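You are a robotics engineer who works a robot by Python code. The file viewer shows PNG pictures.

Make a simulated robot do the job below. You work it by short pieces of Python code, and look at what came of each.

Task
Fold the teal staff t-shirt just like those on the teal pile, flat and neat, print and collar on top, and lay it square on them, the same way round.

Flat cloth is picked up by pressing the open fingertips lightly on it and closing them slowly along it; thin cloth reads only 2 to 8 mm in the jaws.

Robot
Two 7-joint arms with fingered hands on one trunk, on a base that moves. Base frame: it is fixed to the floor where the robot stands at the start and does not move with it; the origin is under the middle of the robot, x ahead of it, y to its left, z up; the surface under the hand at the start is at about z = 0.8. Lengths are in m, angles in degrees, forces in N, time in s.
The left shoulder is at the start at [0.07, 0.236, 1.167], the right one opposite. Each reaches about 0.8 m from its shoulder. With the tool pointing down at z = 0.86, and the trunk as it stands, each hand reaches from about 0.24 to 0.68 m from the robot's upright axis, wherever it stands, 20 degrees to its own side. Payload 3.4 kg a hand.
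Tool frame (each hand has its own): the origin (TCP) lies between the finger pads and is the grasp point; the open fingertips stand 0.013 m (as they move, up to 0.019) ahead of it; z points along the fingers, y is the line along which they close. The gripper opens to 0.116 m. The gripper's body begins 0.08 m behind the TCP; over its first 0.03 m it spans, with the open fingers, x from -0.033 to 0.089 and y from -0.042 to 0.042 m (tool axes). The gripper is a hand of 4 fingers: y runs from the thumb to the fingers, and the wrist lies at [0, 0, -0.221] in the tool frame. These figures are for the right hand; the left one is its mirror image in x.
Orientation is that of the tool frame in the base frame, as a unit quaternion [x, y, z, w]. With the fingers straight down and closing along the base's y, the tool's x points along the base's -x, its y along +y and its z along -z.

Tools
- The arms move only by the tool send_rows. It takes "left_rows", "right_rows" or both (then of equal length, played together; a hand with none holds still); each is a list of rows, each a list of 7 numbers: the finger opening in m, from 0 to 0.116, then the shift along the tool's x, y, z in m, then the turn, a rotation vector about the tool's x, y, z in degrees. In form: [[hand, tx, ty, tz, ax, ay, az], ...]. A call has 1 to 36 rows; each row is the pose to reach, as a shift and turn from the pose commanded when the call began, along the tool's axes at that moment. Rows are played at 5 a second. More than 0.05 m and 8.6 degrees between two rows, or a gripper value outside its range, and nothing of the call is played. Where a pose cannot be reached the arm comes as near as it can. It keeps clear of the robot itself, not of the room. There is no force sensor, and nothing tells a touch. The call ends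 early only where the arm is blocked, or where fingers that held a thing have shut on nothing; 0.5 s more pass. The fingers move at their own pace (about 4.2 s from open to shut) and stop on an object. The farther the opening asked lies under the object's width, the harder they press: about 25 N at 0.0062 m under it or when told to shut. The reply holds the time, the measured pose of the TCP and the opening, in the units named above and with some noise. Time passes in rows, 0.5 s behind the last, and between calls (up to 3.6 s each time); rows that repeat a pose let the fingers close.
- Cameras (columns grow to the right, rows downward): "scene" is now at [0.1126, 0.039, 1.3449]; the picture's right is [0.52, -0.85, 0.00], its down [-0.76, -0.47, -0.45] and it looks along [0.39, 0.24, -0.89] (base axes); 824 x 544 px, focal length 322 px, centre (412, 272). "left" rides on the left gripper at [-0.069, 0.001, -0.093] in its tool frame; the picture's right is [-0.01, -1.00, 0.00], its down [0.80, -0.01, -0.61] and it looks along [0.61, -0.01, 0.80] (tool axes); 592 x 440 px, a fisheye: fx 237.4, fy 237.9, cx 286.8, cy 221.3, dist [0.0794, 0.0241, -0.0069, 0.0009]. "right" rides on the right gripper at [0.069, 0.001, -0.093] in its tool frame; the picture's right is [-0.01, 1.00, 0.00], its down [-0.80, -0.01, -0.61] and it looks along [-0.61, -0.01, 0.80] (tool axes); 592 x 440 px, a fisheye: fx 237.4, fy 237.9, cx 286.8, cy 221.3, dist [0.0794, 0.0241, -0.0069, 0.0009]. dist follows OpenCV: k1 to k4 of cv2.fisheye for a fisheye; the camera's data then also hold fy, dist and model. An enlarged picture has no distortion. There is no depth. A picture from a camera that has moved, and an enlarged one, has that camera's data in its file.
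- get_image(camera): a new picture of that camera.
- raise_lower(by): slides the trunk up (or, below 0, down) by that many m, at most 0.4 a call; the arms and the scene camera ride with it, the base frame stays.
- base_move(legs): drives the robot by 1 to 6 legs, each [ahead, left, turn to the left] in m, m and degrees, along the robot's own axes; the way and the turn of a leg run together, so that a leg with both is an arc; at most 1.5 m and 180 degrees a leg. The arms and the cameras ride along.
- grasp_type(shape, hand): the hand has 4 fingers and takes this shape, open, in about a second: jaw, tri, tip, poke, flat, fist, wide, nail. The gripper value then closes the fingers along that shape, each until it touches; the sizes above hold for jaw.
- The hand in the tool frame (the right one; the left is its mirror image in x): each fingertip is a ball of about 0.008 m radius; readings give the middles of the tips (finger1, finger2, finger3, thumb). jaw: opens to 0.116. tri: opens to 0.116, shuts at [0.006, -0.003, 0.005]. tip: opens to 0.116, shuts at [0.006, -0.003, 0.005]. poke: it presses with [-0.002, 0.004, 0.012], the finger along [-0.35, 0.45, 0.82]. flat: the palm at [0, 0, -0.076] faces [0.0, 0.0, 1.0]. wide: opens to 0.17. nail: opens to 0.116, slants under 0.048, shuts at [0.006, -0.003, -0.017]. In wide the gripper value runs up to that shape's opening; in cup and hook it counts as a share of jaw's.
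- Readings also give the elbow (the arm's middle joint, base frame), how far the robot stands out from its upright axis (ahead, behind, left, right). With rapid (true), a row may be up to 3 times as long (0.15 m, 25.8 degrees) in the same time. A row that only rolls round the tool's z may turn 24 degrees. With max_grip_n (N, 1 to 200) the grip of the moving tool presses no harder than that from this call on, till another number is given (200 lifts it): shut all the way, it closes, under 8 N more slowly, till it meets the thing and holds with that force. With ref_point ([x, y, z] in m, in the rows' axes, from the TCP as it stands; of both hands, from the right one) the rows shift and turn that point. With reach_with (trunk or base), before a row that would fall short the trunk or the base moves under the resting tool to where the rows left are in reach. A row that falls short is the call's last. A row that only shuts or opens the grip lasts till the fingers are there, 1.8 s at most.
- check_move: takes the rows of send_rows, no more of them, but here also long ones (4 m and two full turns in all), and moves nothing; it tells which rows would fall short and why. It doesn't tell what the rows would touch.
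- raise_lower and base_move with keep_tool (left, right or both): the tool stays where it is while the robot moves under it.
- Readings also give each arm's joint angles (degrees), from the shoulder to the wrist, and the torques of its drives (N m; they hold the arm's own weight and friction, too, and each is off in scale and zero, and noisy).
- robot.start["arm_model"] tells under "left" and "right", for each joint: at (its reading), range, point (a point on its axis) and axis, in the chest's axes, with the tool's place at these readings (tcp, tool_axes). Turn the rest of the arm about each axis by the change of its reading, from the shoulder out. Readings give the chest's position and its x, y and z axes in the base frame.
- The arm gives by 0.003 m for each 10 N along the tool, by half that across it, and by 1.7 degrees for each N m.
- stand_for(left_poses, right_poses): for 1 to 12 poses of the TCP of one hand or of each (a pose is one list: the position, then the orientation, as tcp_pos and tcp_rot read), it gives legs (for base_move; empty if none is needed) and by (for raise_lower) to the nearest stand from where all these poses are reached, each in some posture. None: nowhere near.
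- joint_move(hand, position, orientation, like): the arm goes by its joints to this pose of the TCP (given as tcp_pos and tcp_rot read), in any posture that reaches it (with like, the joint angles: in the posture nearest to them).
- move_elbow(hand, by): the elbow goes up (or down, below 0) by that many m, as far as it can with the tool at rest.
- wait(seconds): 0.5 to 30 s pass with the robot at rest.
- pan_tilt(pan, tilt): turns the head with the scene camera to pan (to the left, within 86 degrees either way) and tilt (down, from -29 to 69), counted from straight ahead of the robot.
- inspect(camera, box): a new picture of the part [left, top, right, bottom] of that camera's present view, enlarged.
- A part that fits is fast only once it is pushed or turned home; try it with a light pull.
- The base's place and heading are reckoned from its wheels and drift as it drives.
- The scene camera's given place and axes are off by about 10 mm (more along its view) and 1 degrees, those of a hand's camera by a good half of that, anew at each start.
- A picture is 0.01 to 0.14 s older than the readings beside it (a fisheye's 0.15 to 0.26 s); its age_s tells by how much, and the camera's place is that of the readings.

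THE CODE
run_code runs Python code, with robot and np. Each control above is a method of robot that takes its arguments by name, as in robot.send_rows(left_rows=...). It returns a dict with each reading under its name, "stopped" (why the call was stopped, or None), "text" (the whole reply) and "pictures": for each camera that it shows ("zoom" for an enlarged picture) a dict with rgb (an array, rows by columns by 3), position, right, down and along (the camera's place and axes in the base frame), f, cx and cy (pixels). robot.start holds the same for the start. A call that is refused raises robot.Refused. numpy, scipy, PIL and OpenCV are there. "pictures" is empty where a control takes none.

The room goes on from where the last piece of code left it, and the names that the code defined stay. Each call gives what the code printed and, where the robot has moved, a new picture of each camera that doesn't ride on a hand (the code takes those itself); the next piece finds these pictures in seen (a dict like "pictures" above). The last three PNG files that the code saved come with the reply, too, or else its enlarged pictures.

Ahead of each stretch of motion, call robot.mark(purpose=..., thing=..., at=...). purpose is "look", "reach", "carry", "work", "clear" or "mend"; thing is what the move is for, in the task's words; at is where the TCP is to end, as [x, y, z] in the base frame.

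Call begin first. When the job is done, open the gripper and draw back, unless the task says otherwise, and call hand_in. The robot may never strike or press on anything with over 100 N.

Request:
begin()

```text
The code runs in /workdir/runs/start0.
clock: 0.0
left_tcp_pos: [0.3398, 0.4233, 1.1275]
left_tcp_rot: [-0.001, 1.0, -0.001, 0.0]
left_opening: 0.1158
left_shape: jaw
left_fingertips: [[-0.0192, 0.0664, 0.0052], [0.0191, 0.0661, 0.0054], [0.019, -0.066, 0.0052], [-0.0187, -0.0663, 0.0045]]
left_joint angles: [24.4, 119.3, -7.4, 111.4, -57.9, 97.0, -74.8]
left_joint torques: [4.25, 4.92, 7.56, -2.98, 0.08, -0.05, -0.06]
left_elbow: [0.042, 0.476, 1.298]
right_tcp_pos: [0.466, 0.0322, 1.2113]
right_tcp_rot: [0.0, 1.0, -0.001, 0.0]
right_opening: 0.1158
right_shape: jaw
right_fingertips: [[0.0184, 0.0664, 0.0053], [-0.0181, 0.066, 0.0042], [-0.0192, -0.0663, 0.0051], [0.0185, -0.0664, 0.0048]]
right_joint angles: [136.0, -4.5, -113.1, 51.5, 141.0, -101.0, -38.5]
right_joint torques: [13.11, 4.78, 1.44, -4.18, -0.11, 0.04, 0.12]
right_elbow: [0.266, -0.188, 1.354]
trunk travel left (down, up): [-0.674, 0.266]
robot x, y, heading: [-0.0014, -0.0036, 0.2]
stands out: [0.52, 0.26, 0.55, 0.29]
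chest position: [0.0024, 0.002, 1.1668]
chest axes: [[1.0, 0.0, -0.002], [0.0, 1.0, -0.0017], [0.002, 0.0017, 1.0]]
head pan, tilt: [31.5, 62.9]
at 0 s; pictures: scene
```

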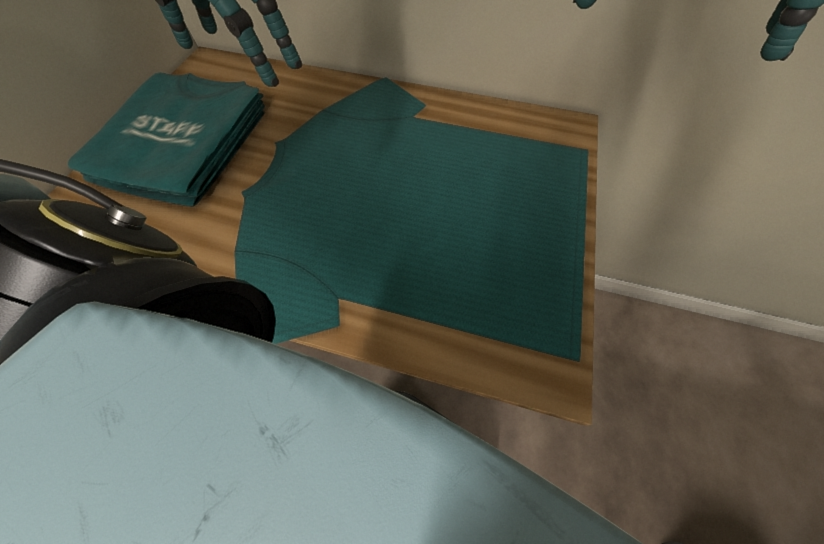

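```python
import numpy as np, cv2, json
from PIL import Image
print(robot.start.keys())
p=robot.start['pictures']['scene']
print({k:v for k,v in p.items() if k!='rgb'})
print(json.dumps(robot.start['arm_model'],default=lambda o:o.tolist()))
r=robot.get_image(camera='left'); L=r['pictures']['left']; Image.fromarray(L['rgb']).save('l0.png')
print({k:v for k,v in L.items() if k!='rgb'})
r=robot.get_image(camera='right'); R=r['pictures']['right']; Image.fromarray(R['rgb']).save('r0.png')
print({k:v for k,v in R.items() if k!='rgb'})
z=robot.inspect(camera='scene',box=[50,40,290,220]); Z=z['pictures']['zoom']; Image.fromarray(Z['rgb']).save('z0.png')
print({k:v for k,v in Z.items() if k!='rgb'},Z['rgb'].shape)
```

```text
dict_keys(['stopped', 'text', 'clock', 'left_tcp_pos', 'left_tcp_rot', 'left_opening', 'left_shape', 'left_fingertips', 'left_joint angles', 'left_joint torques', 'left_elbow', 'right_tcp_pos', 'right_tcp_rot', 'right_opening', 'right_shape', 'right_fingertips', 'right_joint angles', 'right_joint torques', 'right_elbow', 'trunk travel left (down, up)', 'robot x, y, heading', 'stands out', 'chest position', 'chest axes', 'head pan, tilt', 'pictures', 'arm_model'])
{'position': array([0.1126, 0.039 , 1.3449]), 'right': array([ 5.227e-01, -8.525e-01,  4.000e-04]), 'down': array([-0.7597, -0.466 , -0.4536]), 'along': array([ 0.3868,  0.2368, -0.8912]), 'f': 321.7, 'cx': 412.0, 'cy': 272.0, 'age_s': 0.032}
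{"left": {"at": [24.45, 119.34, -7.41, 111.42, -57.87, 96.98, -74.75], "range": [[-66.0, 170.0], [-23.0, 147.0], [-147.0, 147.0], [2.0, 144.0], [-164.0, 164.0], [-115.0, 115.0], [-172.0, 172.0]], "point": [[0.0676, 0.1672, 0.0005], [0.0676, 0.2341, 0.0006], [0.0509, 0.3055, 0.0373], [0.0391, 0.4741, 0.1318], [0.1366, 0.4728, 0.1592], [0.3342, 0.4192, 0.185], [0.3344, 0.4192, 0.13]], "axis": [[0.0, -1.0, -0.0017], [0.9095, -0.0007, 0.4157], [0.2037, -0.871, -0.4471], [0.242, 0.4873, -0.839], [-0.9575, 0.2597, -0.1253], [0.2615, 0.9652, 0.0022], [-0.0043, -0.0011, 1.0]], "slides": [false, false, false, false, false, false, false], "tcp": [0.3352, 0.4194, -0.0364], "tool_axes": [[-1.0, -0.0015, -0.0043], [-0.0015, 1.0, 0.0011], [0.0043, 0.0011, -1.0]]}, "right": {"at": [135.99, -4.53, -113.06, 51.55, 140.97, -101.0, -38.54], "range": [[-66.0, 170.0], [-23.0, 147.0], [-147.0, 147.0], [2.0, 144.0], [-164.0, 164.0], [-115.0, 115.0], [-172.0, 172.0]], "point": [[0.0676, -0.1712, -0.0001], [0.0676, -0.2381, -0.0002], [0.1243, -0.2317, 0.0588], [0.2633, -0.1905, 0.1871], [0.334, -0.1306, 0.2279], [0.4602, 0.0277, 0.268], [0.4604, 0.0278, 0.213]], "axis": [[0.0, -1.0, -0.0017], [0.7207, 0.0012, -0.6933], [0.6911, 0.0778, 0.7185], [-0.6846, 0.3893, 0.6163], [0.6113, 0.7671, 0.1944], [0.7818, -0.6235, 0.0018], [0.0037, 0.0017, -1.0]], "slides": [false, false, false, false, false, false, false], "tcp": [0.461, 0.0281, 0.0466], "tool_axes": [[-1.0, 0.0005, -0.0037], [0.0005, 1.0, 0.0017], [0.0037, 0.0017, -1.0]]}}
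{'position': array([0.4092, 0.4239, 1.2212]), 'right': array([ 0.0124, -0.9999,  0.0028]), 'down': array([-0.7943, -0.0081,  0.6075]), 'along': array([-0.6074, -0.0098, -0.7943]), 'f': 237.4, 'cx': 286.8, 'cy': 221.3, 'fy': 237.9, 'dist': array([ 0.0794,  0.0241, -0.0069,  0.0009]), 'model': 'fisheye', 'age_s': 0.219}
{'position': array([0.3965, 0.033 , 1.304 ]), 'right': array([ 0.0078,  1.    , -0.0023]), 'down': array([ 0.7957, -0.0048,  0.6057]), 'along': array([ 0.6057, -0.0066, -0.7957]), 'f': 237.4, 'cx': 286.8, 'cy': 221.3, 'fy': 237.9, 'dist': array([ 0.0794,  0.0241, -0.0069,  0.0009]), 'model': 'fisheye', 'age_s': 0.249}
{'position': array([0.1126, 0.039 , 1.3449]), 'right': array([ 5.227e-01, -8.525e-01,  4.000e-04]), 'down': array([-0.7597, -0.466 , -0.4536]), 'along': array([ 0.3868,  0.2368, -0.8912]), 'f': 972.1, 'cx': 1143.4, 'cy': 701.2, 'age_s': 0.032} (544, 824, 3)
at 0 s; pictures: l0.png, r0.png, z0.png
```

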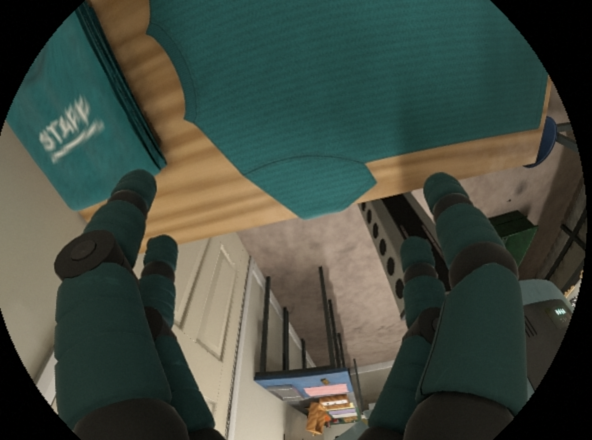

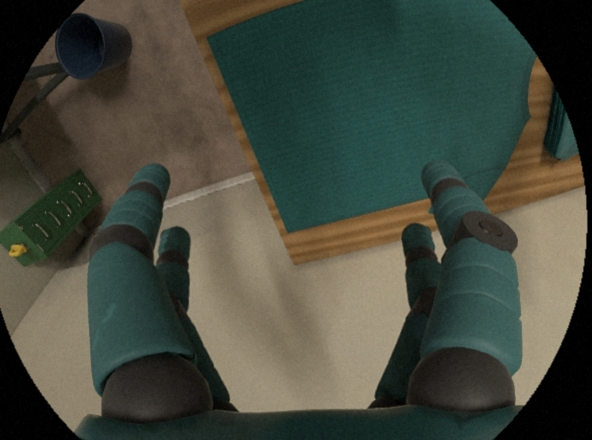

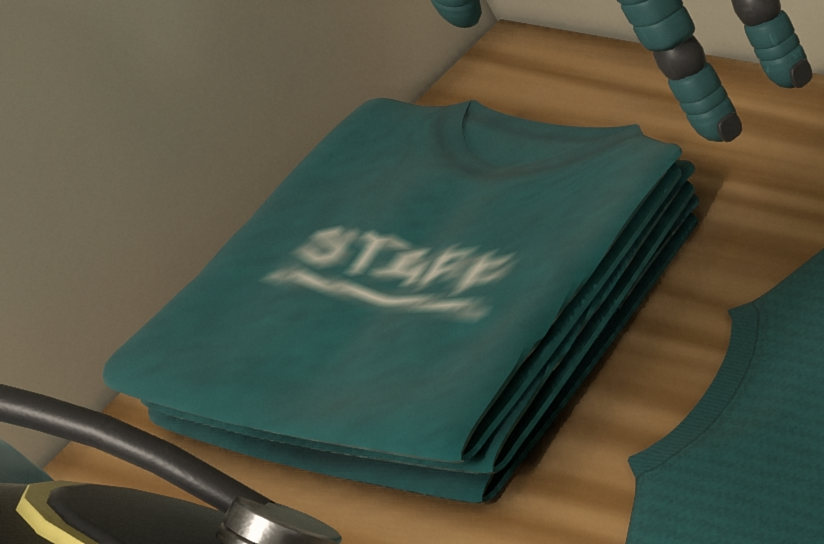

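```python
from scipy.spatial.transform import Rotation as Rot
def proj(p,P):
    P=np.asarray(P,float); d=P-p['position']
    x=d@p['right']; y=d@p['down']; z=d@p['along']
    if p.get('model')=='fisheye':
        r=np.hypot(x,y); th=np.arctan2(r,z); k=p['dist']
        td=th*(1+k[0]*th**2+k[1]*th**4+k[2]*th**6+k[3]*th**8)
        s=td/np.maximum(r,1e-9)
        return np.stack([p['f']*x*s+p['cx'],p['fy']*y*s+p['cy']],-1)
    z=np.where(z>1e-3,z,1e-3)
    return np.stack([p['f']*x/z+p['cx'],p['f']*y/z+p['cy']],-1)
def ray(p,uv):
    u,v=uv
    if p.get('model')=='fisheye':
        a=(u-p['cx'])/p['f']; b=(v-p['cy'])/p['fy']; td=np.hypot(a,b); k=p['dist']; th=td
        for _ in range(30):
            f=th*(1+k[0]*th**2+k[1]*th**4+k[2]*th**6+k[3]*th**8)-td
            df=1+3*k[0]*th**2+5*k[1]*th**4+7*k[2]*th**6+9*k[3]*th**8
            th-=f/df
        s=np.sin(th)/max(td,1e-9)
        d=p['right']*a*s+p['down']*b*s+p['along']*np.cos(th)
    else:
        d=p['right']*(u-p['cx'])/p['f']+p['down']*(v-p['cy'])/p['f']+p['along']
    return d/np.linalg.norm(d)
def onz(p,uv,z=0.8):
    d=ray(p,uv); t=(z-p['position'][2])/d[2]; return p['position']+t*d
def tri(*obs):
    A=np.zeros((3,3)); b=np.zeros(3)
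    for p,uv in obs:
        d=ray(p,uv); M=np.eye(3)-np.outer(d,d); A+=M; b+=M@p['position']
    X=np.linalg.solve(A,b)
    return X,[np.round(proj(p,X)-np.array(uv),1) for p,uv in obs]
def ortho(p,z=0.8,xr=(0.0,1.0),yr=(-0.3,1.1),s=800,grid=True,gain=1.0):
    xs=xr[1]-np.arange(int((xr[1]-xr[0])*s))/s; ys=yr[1]-np.arange(int((yr[1]-yr[0])*s))/s
    Y,X=np.meshgrid(ys,xs); P=np.stack([X,Y,np.full_like(X,z)],-1)
    uv=proj(p,P).astype(np.float32)
    im=cv2.remap(p['rgb'],uv[...,0],uv[...,1],cv2.INTER_CUBIC)
    im=np.clip(im.astype(float)*gain,0,255).astype(np.uint8)
    if grid:
        ov=im.copy()
        for x in np.arange(np.ceil(xr[0]*10)/10,xr[1]+1e-6,0.1):
            r=int(round((xr[1]-x)*s)); cv2.line(ov,(0,r),(im.shape[1],r),(255,255,255),1); cv2.putText(im,'%.1f'%x,(2,r-2),0,0.45,(255,255,0),1); cv2.putText(ov,'%.1f'%x,(2,r-2),0,0.45,(255,255,0),1)
        for y in np.arange(np.ceil(yr[0]*10)/10,yr[1]+1e-6,0.1):
            c=int(round((yr[1]-y)*s)); cv2.line(ov,(c,0),(c,im.shape[0]),(255,255,255),1); cv2.putText(im,'%.1f'%y,(c+2,12),0,0.45,(255,255,0),1); cv2.putText(ov,'%.1f'%y,(c+2,12),0,0.45,(255,255,0),1)
        im=cv2.addWeighted(im,0.75,ov,0.25,0)
    return im
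def save(im,n): Image.fromarray(im).save(n)
S0=robot.get_image(camera='scene')['pictures']['scene']
save(ortho(S0,gain=1.4),'o_s.png'); save(ortho(L,gain=1.2),'o_l.png'); save(ortho(R,gain=1.4),'o_r.png')
```

```text
at 0 s; pictures: o_s.png, o_l.png, o_r.png
```

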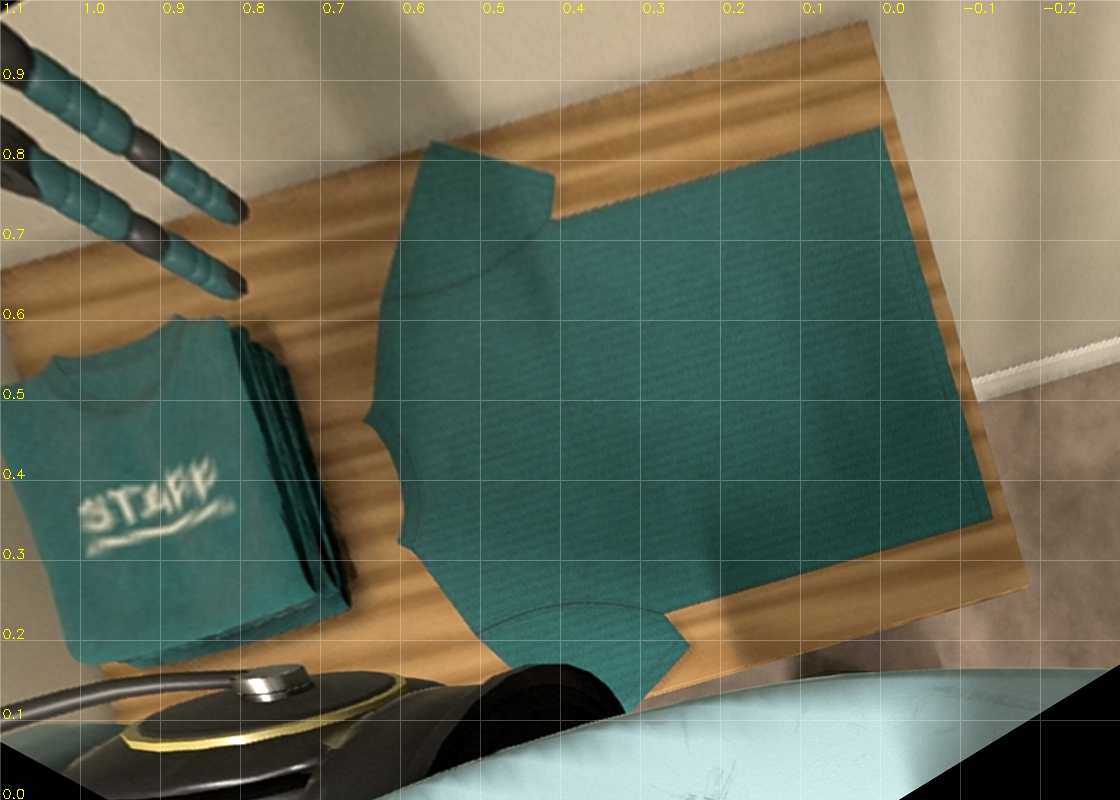

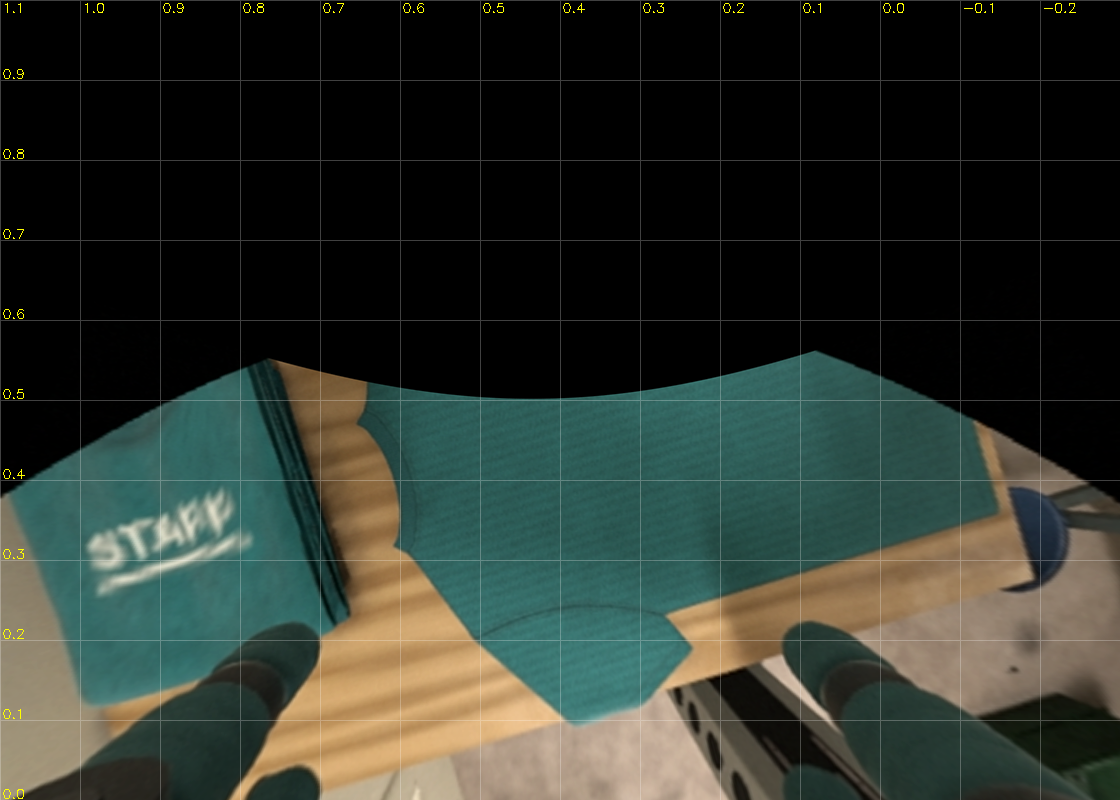

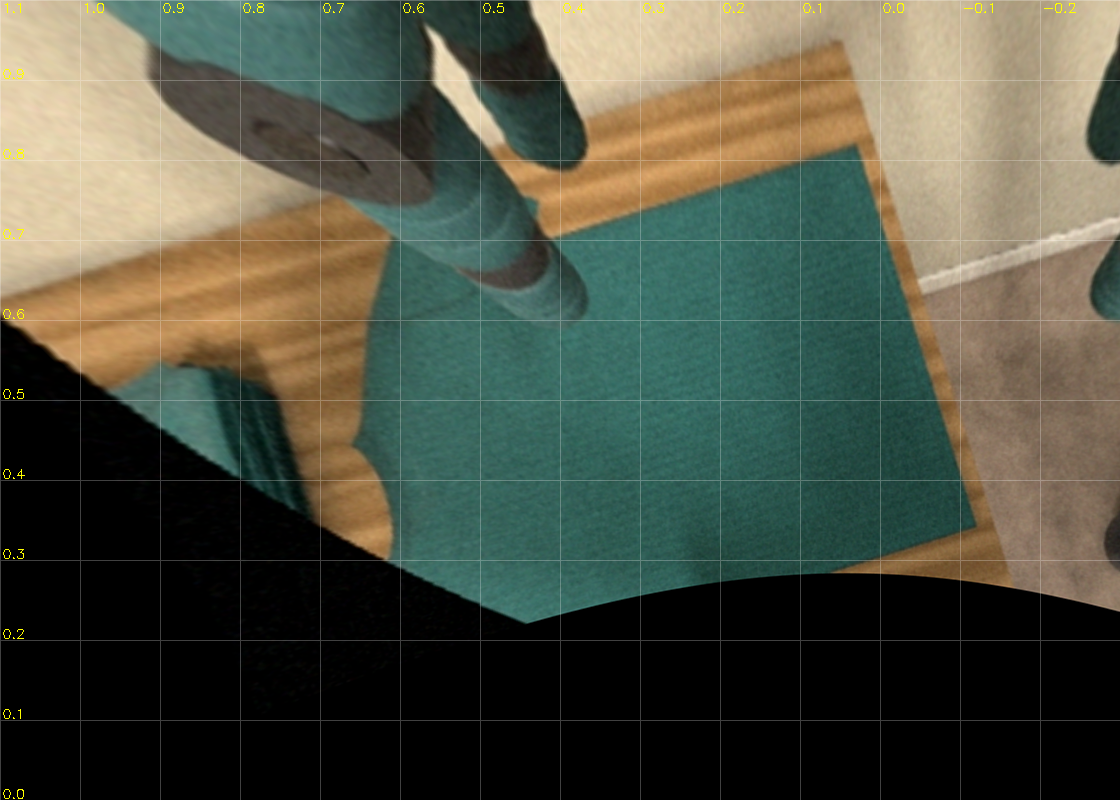

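```python
Z1=robot.inspect(camera='scene',box=[150,70,290,210])['pictures']['zoom']; 
def gs(p,g=1.8): return np.clip((p['rgb']/255.)**0.75*255*g/1.5,0,255).astype(np.uint8)
save(gs(Z1),'z1.png')
Z2=robot.inspect(camera='scene',box=[60,130,220,220])['pictures']['zoom']; save(gs(Z2),'z2.png')
Z3=robot.inspect(camera='left',box=[0,0,220,230])['pictures']['zoom']; save(gs(Z3),'z3.png')
print(Z1['rgb'].shape,Z2['rgb'].shape,Z3['rgb'].shape)
```

```text
(544, 824, 3) (544, 824, 3) (592, 592, 3)
at 0 s; pictures: z1.png, z2.png, z3.png
```

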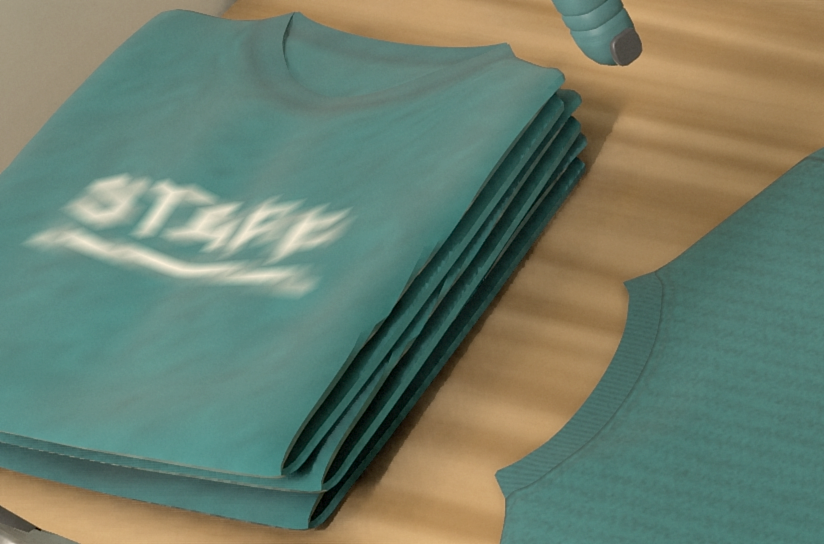

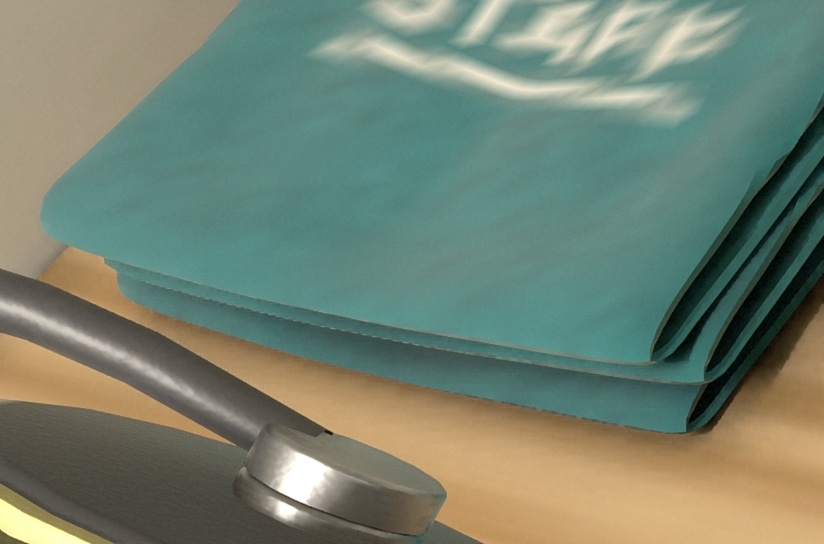

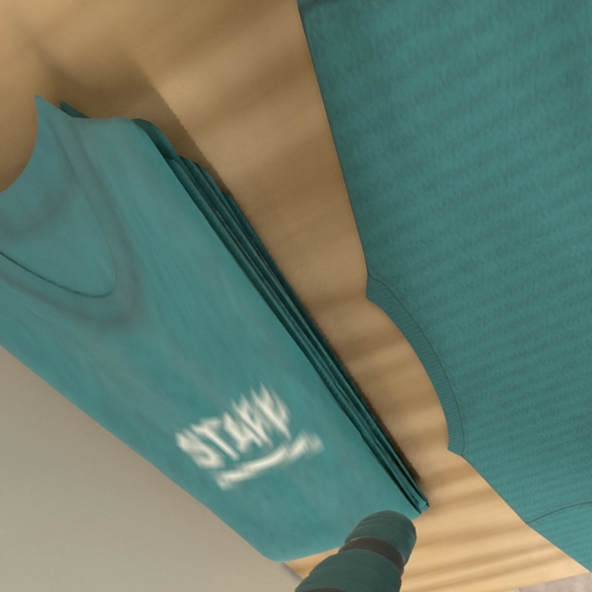

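```python
print('collar far',tri((Z1,(625,283)),(Z3,(367,297))))
print('collar near',tri((Z1,(497,473)),(Z3,(447,450))))
print('pile collar R',tri((Z1,(508,44)),(Z3,(37,96))))
print('pile shoulder R',tri((Z1,(563,75)),(Z3,(130,119))))
print('pile near R',tri((Z1,(283,474)),(Z3,(418,512))))
print('pile near L',tri((Z2,(45,235)),(Z3,(275,561))))
print('underline R',tri((Z1,(312,290)),(Z3,(320,440))))
print('underline L',tri((Z1,(28,243)),(Z3,(220,484))))
print('hem near',tri((S0,(580,360)),(R,(208,38)),(L,(543,128))))
print('hem far',tri((S0,(588,151)),(R,(288,233))))
print('table far R',tri((S0,(598,115)),(R,(296,265))))
print('armpit near',tri((S0,(338,298)),(L,(366,163))))
print('sleeve near',tri((S0,(340,324)),(L,(377,182))))
ZS=robot.inspect(camera='scene',box=[230,60,450,210])['pictures']['zoom']; save(gs(ZS),'z1.png')
ZS2=robot.inspect(camera='scene',box=[220,220,440,370])['pictures']['zoom']; save(gs(ZS2),'z2.png')
ZS3=robot.inspect(camera='left',box=[220,120,420,260])['pictures']['zoom']; save(gs(ZS3),'z3.png')
```

```text
collar far (array([0.47398898, 0.65293794, 0.79516634]), [array([-6.6, -0.1]), array([ 1.7, -3.3])])
collar near (array([0.31959898, 0.6043715 , 0.80233942]), [array([-9.1, -1. ]), array([ 2. , -2.4])])
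pile collar R (array([0.57205672, 0.82658705, 0.83738479]), [array([-10.4,  -2.8]), array([ 4.8, -6.4])])
pile shoulder R (array([0.56090107, 0.76194738, 0.84381152]), [array([-8.7, -1.3]), array([ 2.7, -6.5])])
pile near R (array([0.24479113, 0.64967034, 0.84884536]), [array([-10.1,  -2.6]), array([ 2.1, -2.1])])
pile near L (array([0.16095842, 0.90343173, 0.85520049]), [array([-19.3,  -9.4]), array([ 3.8, -2.4])])
underline R (array([0.3408016 , 0.73164564, 0.85606745]), [array([-10.4,  -3.7]), array([ 3.1, -2.6])])
underline L (array([0.28396043, 0.89729193, 0.85559008]), [array([-7.7, -4. ]), array([ 2.8, -1.5])])
hem near (array([ 0.35226699, -0.12381735,  0.82396057]), [array([-4.3, -7.3]), array([-7.2,  3.7]), array([-4.5,  4.7])])
hem far (array([0.77333328, 0.01681842, 0.85189739]), [array([-6.2, -4. ]), array([-6.1, -1.2])])
table far R (array([0.85207807, 0.03565912, 0.88377441]), [array([-6.2, -5.2]), array([-6.4, -1.9])])
armpit near (array([0.23288728, 0.26824246, 0.80485314]), [array([ 0.6, -0.2]), array([-0.4,  0.4])])
sleeve near (array([0.19440002, 0.23614482, 0.80591778]), [array([-0.3,  0.1]), array([ 0.2, -0.2])])
at 0 s; pictures: z1.png, z2.png, z3.png
```

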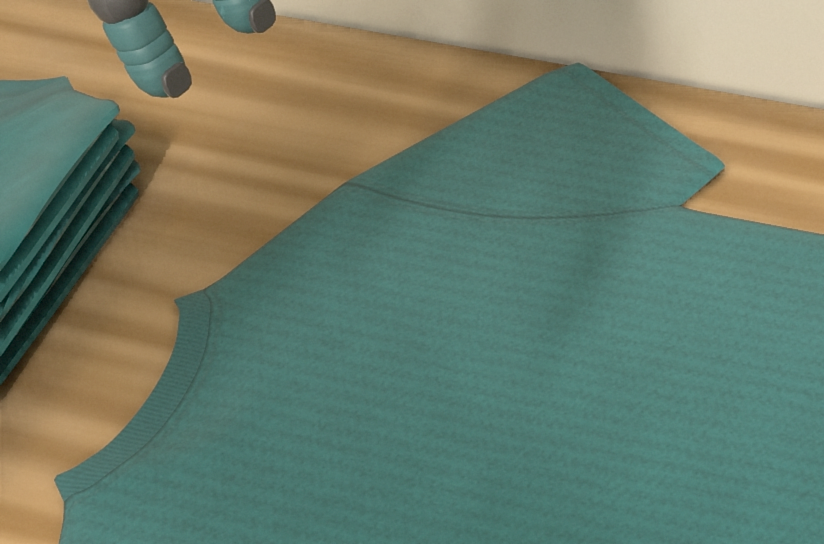

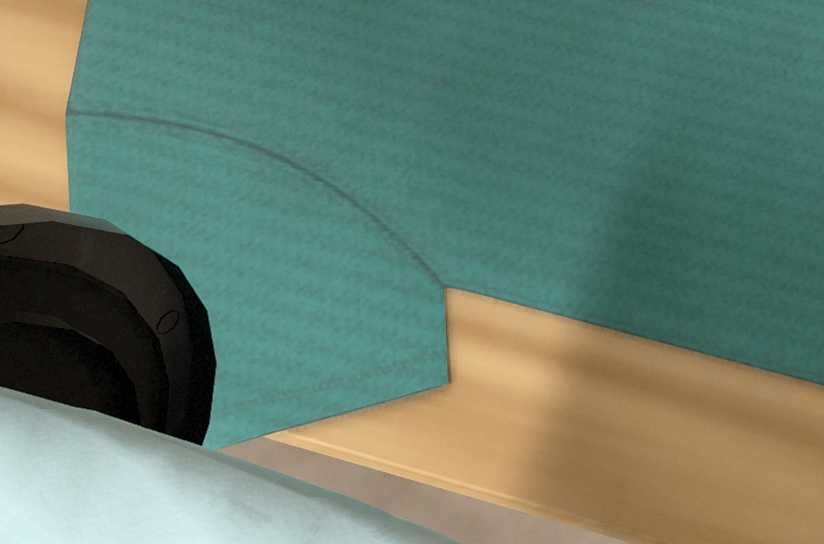

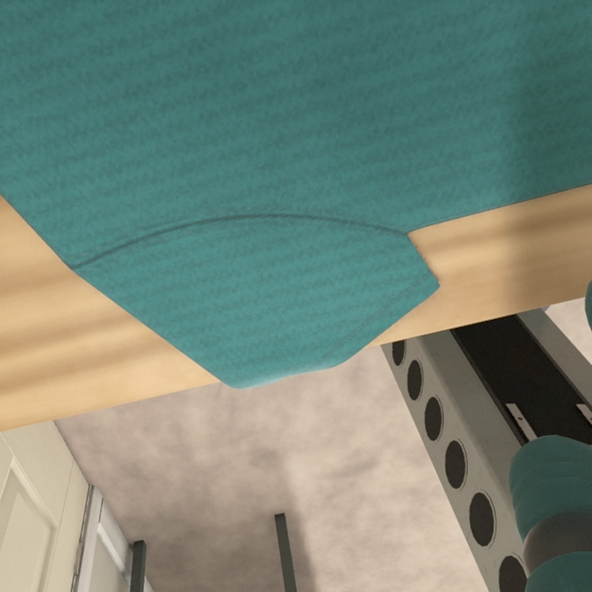

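```python
A1=robot.inspect(camera='left',box=[330,130,592,400])['pictures']['zoom']; save(gs(A1),'z1.png')
A2=robot.inspect(camera='left',box=[60,170,330,440])['pictures']['zoom']; save(gs(A2),'z2.png')
TH=np.radians(16.3); NA=np.array([np.cos(TH),np.sin(TH),0]); NB=np.array([-np.sin(TH),np.cos(TH),0]); NZ=np.array([0,0,1.])
def W(a,b,z): return a*NA+b*NB+z*NZ
def T(P): P=np.asarray(P); return np.stack([P@NA,P@NB,P[...,2]],-1)
def tortho(p,z=0.8,ar=(0.1,1.0),br=(-0.35,1.0),s=900,gain=1.5,grid=True):
    xs=ar[1]-np.arange(int((ar[1]-ar[0])*s))/s; ys=br[1]-np.arange(int((br[1]-br[0])*s))/s
    Y,X=np.meshgrid(ys,xs); P=X[...,None]*NA+Y[...,None]*NB+z*NZ
    uv=proj(p,P).astype(np.float32)
    im=cv2.remap(p['rgb'],uv[...,0],uv[...,1],cv2.INTER_CUBIC)
    im=np.clip(im.astype(float)*gain,0,255).astype(np.uint8)
    if grid:
        ov=im.copy(); st=0.1 if s<1500 else 0.05
        for x in np.arange(np.ceil(ar[0]/st)*st,ar[1]+1e-6,st):
            r=int(round((ar[1]-x)*s)); cv2.line(ov,(0,r),(im.shape[1],r),(255,255,255),1)
            for q in (im,ov): cv2.putText(q,'%.2f'%x,(2,r-2),0,0.45,(255,255,0),1)
        for y in np.arange(np.ceil(br[0]/st)*st,br[1]+1e-6,st):
            c=int(round((br[1]-y)*s)); cv2.line(ov,(c,0),(c,im.shape[0]),(255,255,255),1)
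            for q in (im,ov): cv2.putText(q,'%.2f'%y,(c+2,12),0,0.45,(255,255,0),1)
        im=cv2.addWeighted(im,0.78,ov,0.22,0)
    return im
save(tortho(S0),'o_s.png')
for uv in [(362,203),(400,290),(385,197),(415,195),(440,215)]:
    print(uv,[np.round(onz(L,uv,z),3) for z in (0.3,0.5,0.7,0.8,0.9)])
print('wall base',[np.round(T(onz(L,uv,0.0)),3) for uv in [(240,235),(262,280),(275,340)]])
print('table far-left corner',T(onz(Z,(500,20),0.8)),'left edge',T(onz(Z,(420,100),0.8)),T(onz(Z,(45,470),0.8)),T(onz(L,(78,212),0.8)))
```

```text
(362, 203) [array([-0.183,  0.058,  0.3  ]), array([-0.054,  0.137,  0.5  ]), array([0.074, 0.217, 0.7  ]), array([0.139, 0.256, 0.8  ]), array([0.203, 0.296, 0.9  ])]
(400, 290) [array([-0.89 , -0.385,  0.3  ]), array([-0.608, -0.209,  0.5  ]), array([-0.326, -0.034,  0.7  ]), array([-0.185,  0.054,  0.8  ]), array([-0.044,  0.142,  0.9  ])]
(385, 197) [array([-0.146, -0.051,  0.3  ]), array([-0.025,  0.052,  0.5  ]), array([0.095, 0.155, 0.7  ]), array([0.155, 0.207, 0.8  ]), array([0.216, 0.258, 0.9  ])]
(415, 195) [array([-0.129, -0.208,  0.3  ]), array([-0.012, -0.07 ,  0.5  ]), array([0.105, 0.067, 0.7  ]), array([0.163, 0.135, 0.8  ]), array([0.222, 0.204, 0.9  ])]
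(440, 215) [array([-0.245, -0.406,  0.3  ]), array([-0.103, -0.226,  0.5  ]), array([ 0.039, -0.045,  0.7  ]), array([0.11 , 0.045, 0.8  ]), array([0.181, 0.135, 0.9  ])]
wall base [array([-0.416,  0.88 ,  0.   ]), array([-0.914,  0.896,  0.   ]), array([-2.026,  1.139,  0.   ])]
table far-left corner [0.94229249 0.88111005 0.8       ] left edge [0.80956784 0.88122932 0.8       ] [0.35937867 0.88508127 0.8       ] [0.38099687 0.90235621 0.8       ]
at 0 s; pictures: z1.png, z2.png, o_s.png
```

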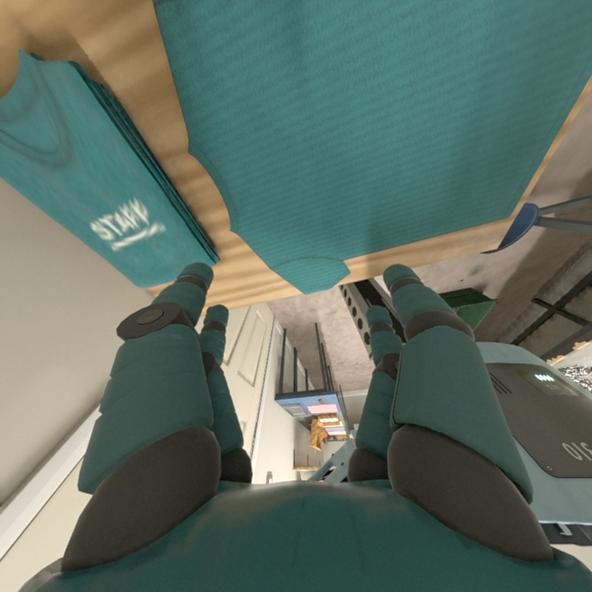

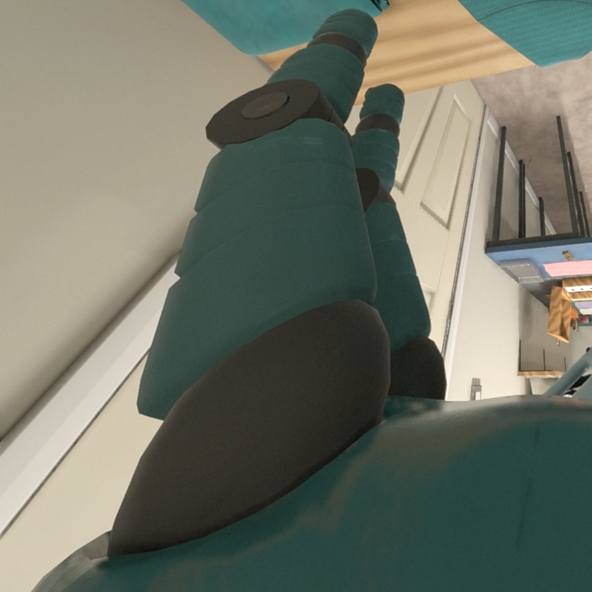

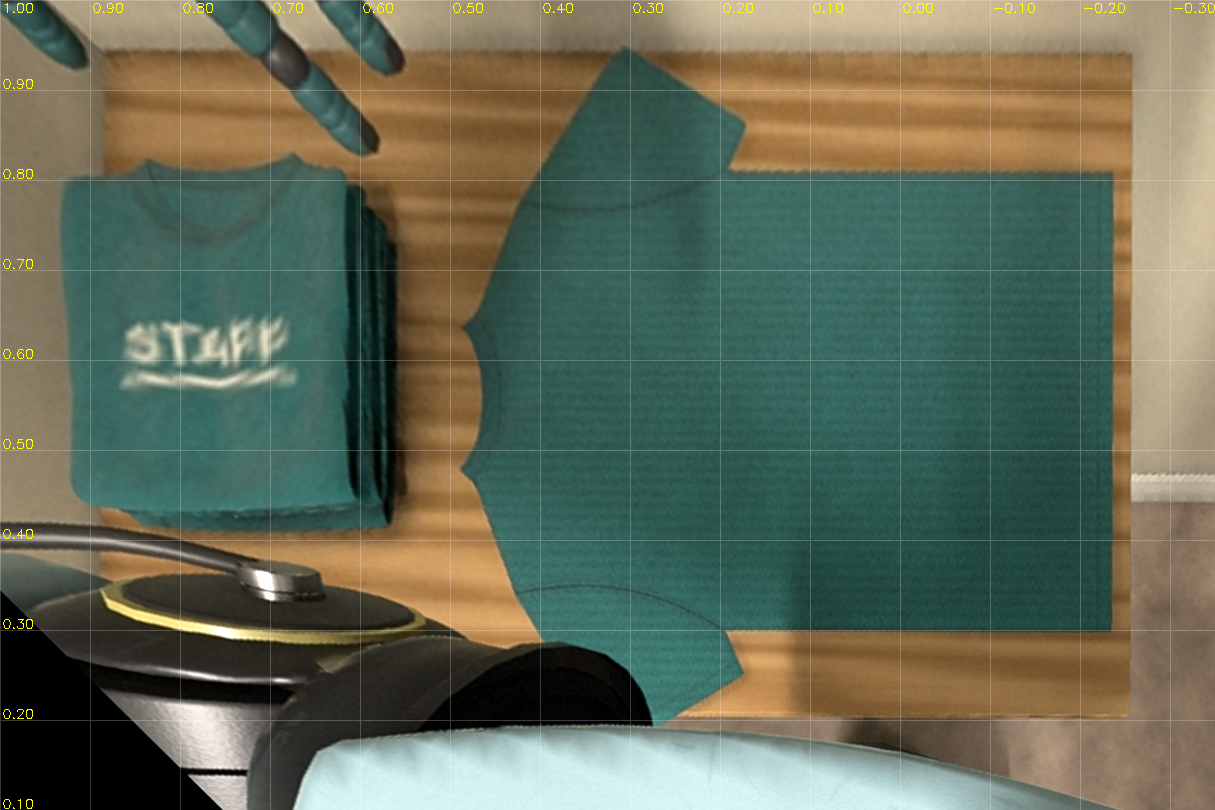

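```python
for uv in [(478,343),(505,343),(525,350),(545,362),(500,363),(540,520)]:
    d=ray(A1,uv); print(uv,[np.round(A1['position']+d*(x-A1['position'][0])/d[0],3) for x in (0.14,0.07,0.0)])
B1=robot.inspect(camera='left',box=[490,250,592,380])['pictures']['zoom']; save(gs(B1),'z1.png')
B2=robot.inspect(camera='scene',box=[350,330,620,480])['pictures']['zoom']; save(gs(B2,2.5),'z2.png')
B3=robot.inspect(camera='left',box=[340,170,460,300])['pictures']['zoom']; save(gs(B3),'z3.png')
AM=robot.start['arm_model']
def fk(side,q):
    m=AM[side]; Rm=np.eye(3); t=np.zeros(3); pts=[]
    for i in range(7):
        p=np.array(m['point'][i]); ax=np.array(m['axis'][i]); ax=ax/np.linalg.norm(ax)
        pts.append(Rm@p+t)
        Ri=Rot.from_rotvec(ax*np.radians(q[i]-m['at'][i])).as_matrix()
        t=t+Rm@(p-Ri@p); Rm=Rm@Ri
    return Rm@np.array(m['tcp'])+t, Rm@np.array(m['tool_axes']).T, np.array(pts)
for s in ('left','right'):
    P,Rm,pts=fk(s,AM[s]['at']); print(np.linalg.norm(pts[3]-pts[1]),np.linalg.norm(pts[5]-pts[3]))
    q=list(AM[s]['at']); 
    for e in (2,20,144):
        q[3]=e; P,Rm,pts=fk(s,q); print(e,np.linalg.norm(pts[5]-pts[1]))
print(robot.start['text'])
```

```text
(478, 343) [array([0.14 , 0.008, 1.039]), array([ 0.07 , -0.1  ,  0.992]), array([ 0.   , -0.208,  0.945])]
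(505, 343) [array([ 0.14 , -0.054,  1.039]), array([ 0.07 , -0.179,  0.992]), array([ 0.   , -0.303,  0.944])]
(525, 350) [array([ 0.14 , -0.077,  1.056]), array([ 0.07 , -0.208,  1.013]), array([ 0.   , -0.338,  0.97 ])]
(545, 362) [array([ 0.14 , -0.083,  1.082]), array([ 0.07 , -0.215,  1.046]), array([ 0.   , -0.347,  1.01 ])]
(500, 363) [array([0.14 , 0.012, 1.085]), array([ 0.07 , -0.095,  1.049]), array([ 0.   , -0.202,  1.014])]
(540, 520) [array([0.14 , 0.167, 1.25 ]), array([0.07 , 0.1  , 1.257]), array([0.   , 0.033, 1.264])]
0.27500125454259294 0.30484136858372746
2 0.577903874841918
20 0.5782093924999848
144 0.23459743969101354
0.27503734291910253 0.3048371040408303
2 0.5779353394364445
20 0.5782413364817773
144 0.2346085085507933
clock: 0.0
left_tcp_pos: [0.3398, 0.4233, 1.1275]
left_tcp_rot: [-0.001, 1.0, -0.001, 0.0]
left_opening: 0.1158
left_shape: jaw
left_fingertips: [[-0.0192, 0.0664, 0.0052], [0.0191, 0.0661, 0.0054], [0.019, -0.066, 0.0052], [-0.0187, -0.0663, 0.0045]]
left_joint angles: [24.4, 119.3, -7.4, 111.4, -57.9, 97.0, -74.8]
left_joint torques: [4.25, 4.92, 7.56, -2.98, 0.08, -0.05, -0.06]
left_elbow: [0.042, 0.476, 1.298]
right_tcp_pos: [0.466, 0.0322, 1.2113]
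right_tcp_rot: [0.0, 1.0, -0.001, 0.0]
right_opening: 0.1158
right_shape: jaw
right_fingertips: [[0.0184, 0.0664, 0.0053], [-0.0181, 0.066, 0.0042], [-0.0192, -0.0663, 0.0051], [0.0185, -0.0664, 0.0048]]
right_joint angles: [136.0, -4.5, -113.1, 51.5, 141.0, -101.0, -38.5]
right_joint torques: [13.11, 4.78, 1.44, -4.18, -0.11, 0.04, 0.12]
right_elbow: [0.266, -0.188, 1.354]
trunk travel left (down, up): [-0.674, 0.266]
robot x, y, heading: [-0.0014, -0.0036, 0.2]
stands out: [0.52, 0.26, 0.55, 0.29]
chest position: [0.0024, 0.002, 1.1668]
chest axes: [[1.0, 0.0, -0.002], [0.0, 1.0, -0.0017], [0.002, 0.0017, 1.0]]
head pan, tilt: [31.5, 62.9]
at 0 s; pictures: z1.png, z2.png, z3.png
```

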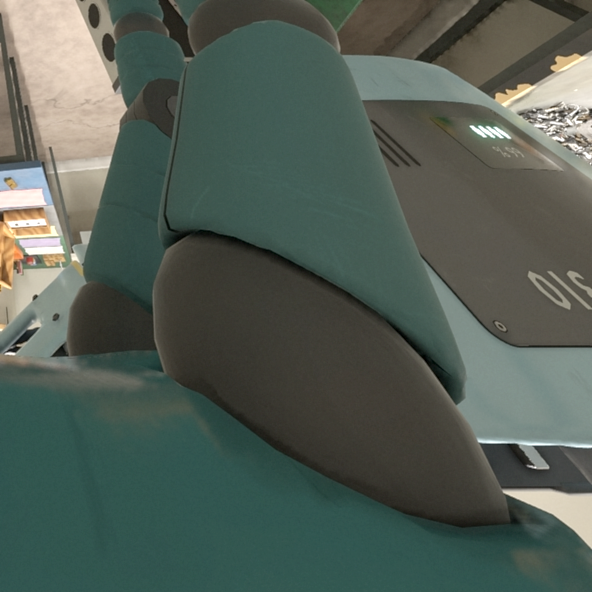

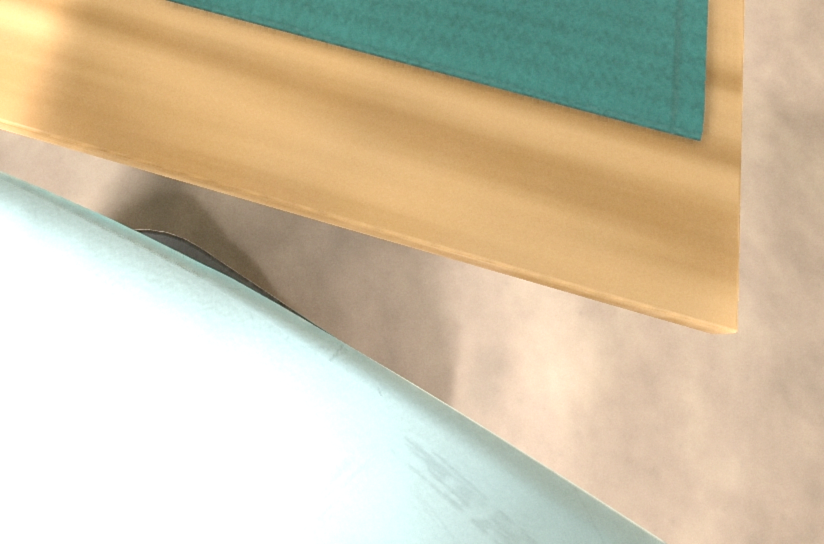

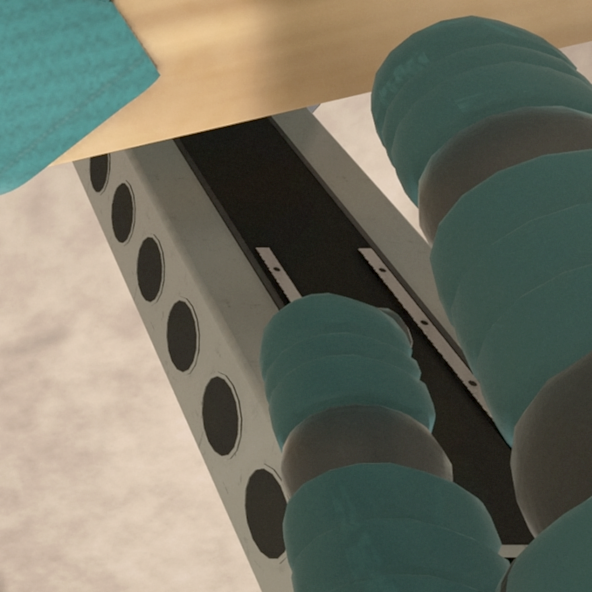

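```python
robot.mark(purpose='reach',thing='teal staff t-shirt',at=W(0.24,0.29,0.82).round(3).tolist())
r=robot.base_move(legs=[[-0.125,0.02,16.1]]); print(r['text'])
r=robot.pan_tilt(pan=8,tilt=58); 
S1=robot.get_image(camera='scene')['pictures']['scene']
print({k:v for k,v in S1.items() if k!='rgb'})
save(tortho(S1),'o_s.png')
L1=robot.get_image(camera='left')['pictures']['left']; R1=robot.get_image(camera='right')['pictures']['right']
save(gs(L1),'l.png'); save(gs(R1),'r.png')
```

```text
clock: 2.3
left_tcp_pos: [0.0854, 0.5012, 1.1274]
left_tcp_rot: [-0.137, 0.991, -0.002, 0.0]
left_opening: 0.1158
left_shape: jaw
left_fingertips: [[-0.0192, 0.0664, 0.0052], [0.0191, 0.0661, 0.0054], [0.019, -0.066, 0.0052], [-0.0187, -0.0663, 0.0045]]
left_joint angles: [24.5, 119.3, -7.5, 111.4, -57.8, 97.0, -74.8]
left_joint torques: [4.75, 4.88, 7.45, -2.52, 0.11, -0.05, -0.06]
left_elbow: [-0.216, 0.472, 1.298]
right_tcp_pos: [0.3126, 0.1588, 1.2109]
right_tcp_rot: [-0.136, 0.991, -0.002, -0.001]
right_opening: 0.1158
right_shape: jaw
right_fingertips: [[0.0184, 0.0664, 0.0053], [-0.0181, 0.066, 0.0042], [-0.0192, -0.0663, 0.0051], [0.0185, -0.0664, 0.0048]]
right_joint angles: [136.0, -4.6, -113.0, 51.5, 141.0, -101.1, -38.5]
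right_joint torques: [13.51, 4.83, 1.51, -4.07, -0.08, 0.06, 0.11]
right_elbow: [0.18, -0.107, 1.3541]
trunk travel left (down, up): [-0.674, 0.266]
robot x, y, heading: [-0.1266, 0.0039, 15.6]
stands out: [0.52, 0.26, 0.55, 0.29]
chest position: [-0.1255, 0.0046, 1.1668]
chest axes: [[0.9629, 0.2698, -0.002], [-0.2698, 0.9629, -0.0018], [0.0015, 0.0023, 1.0]]
head pan, tilt: [31.5, 62.9]
{'position': array([-0.0067,  0.0492,  1.3512]), 'right': array([ 0.4016, -0.9158,  0.0014]), 'down': array([-0.7774, -0.3418, -0.5281]), 'along': array([ 0.4841,  0.211 , -0.8492]), 'f': 321.7, 'cx': 412.0, 'cy': 272.0, 'age_s': 0.039}
at 4 s; pictures: scene, o_s.png, l.png, r.png
```

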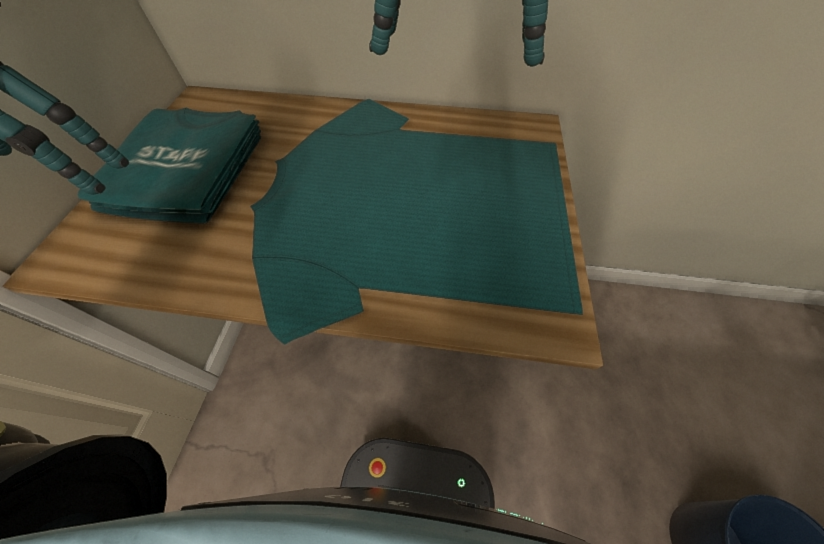

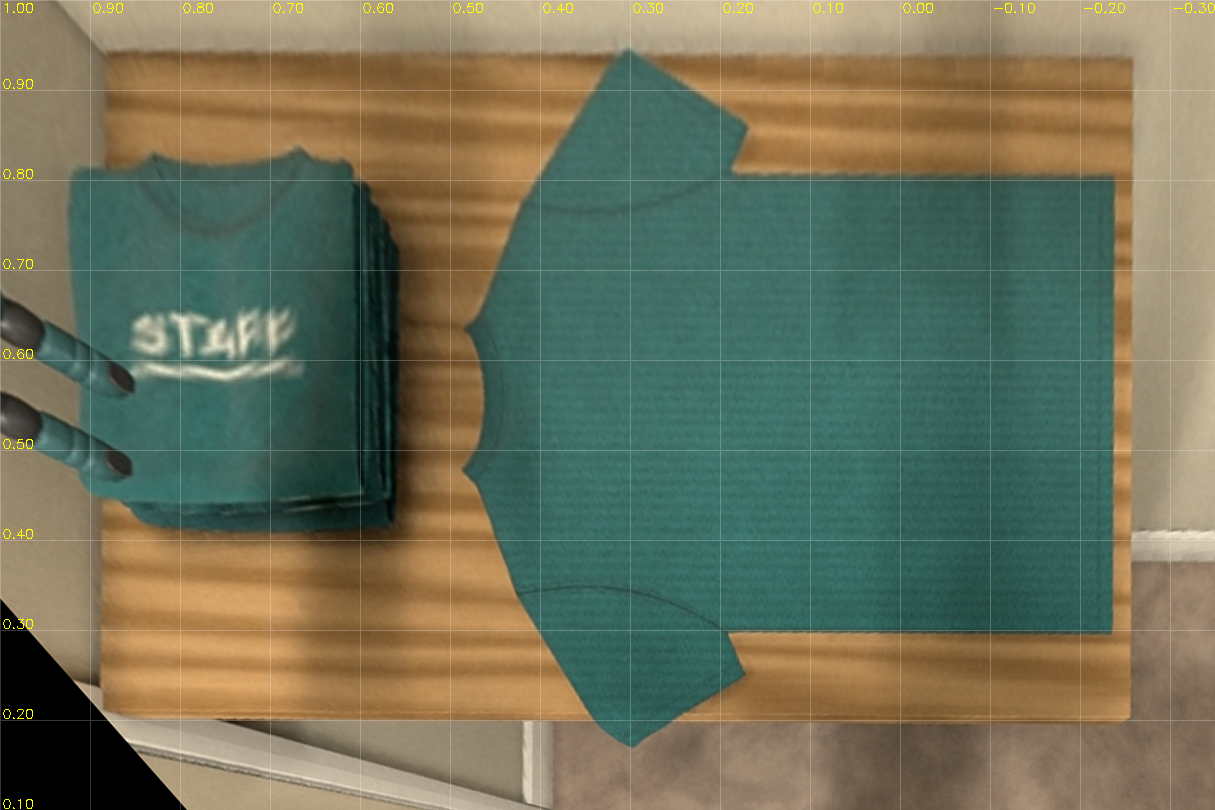

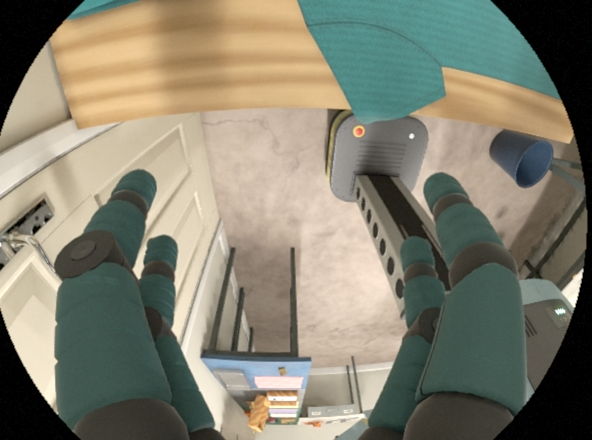

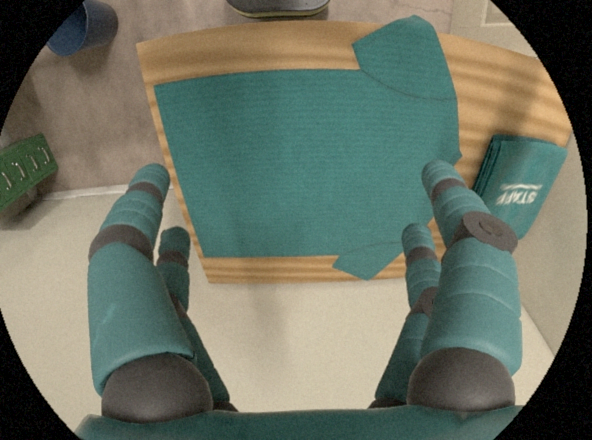

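```python
from scipy.optimize import least_squares
def patch(p,a,b,z=0.8,h=0.04,s=2000):
    return tortho(p,z,(a-h,a+h+1e-6),(b-h,b+h+1e-6),s,1.0,False)
def teal(im):
    f=im.astype(np.float32)+1; return np.clip(((f[...,1]-f[...,0])/(f[...,1]+f[...,0])+0.12)/0.45,0,1).astype(np.float32)
LM={'hemN':(0.298,-0.235),'hemF':(0.803,-0.238),'pitN':(0.30,0.191),'slN':(0.252,0.172),'pitF':(0.808,0.188),'slF':(0.86,0.169),'colN':(0.478,0.485),'colF':(0.635,0.483),'tipF':(0.945,0.30)}
views={'S0':(S0,'s',0),'S1':(S1,'s',1),'L0':(L,'l',0),'R0':(R,'r',0),'L1':(L1,'l',1),'R1':(R1,'r',1)}
rows=[];obs=[]
for vn,(p,c,st) in views.items():
    row=[]
    for ln,(a,b) in LM.items():
        ref=teal(patch(S1,a,b,h=0.025)); big=patch(p,a,b,h=0.06); tb=teal(big)
        m=cv2.matchTemplate(tb,ref,cv2.TM_CCOEFF_NORMED); _,sc,_,loc=cv2.minMaxLoc(m)
        da=-(loc[1]-70)/2000; db=-(loc[0]-70)/2000
        im=big.copy()
        if sc>0.93: obs.append((vn,ln,proj(p,W(a+da,b+db,0.8)))); cv2.circle(im,(loc[0]+50,loc[1]+50),4,(255,0,0),1)
        cv2.putText(im,'%s %s %.2f'%(vn,ln,sc),(2,14),0,0.5,(255,255,0),1)
        row.append(cv2.resize(im,(150,150)))
    rows.append(np.hstack(row))
save(np.vstack(rows),'m.png'); print(len(obs))
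```

```text
37
at 4 s; pictures: m.png
```

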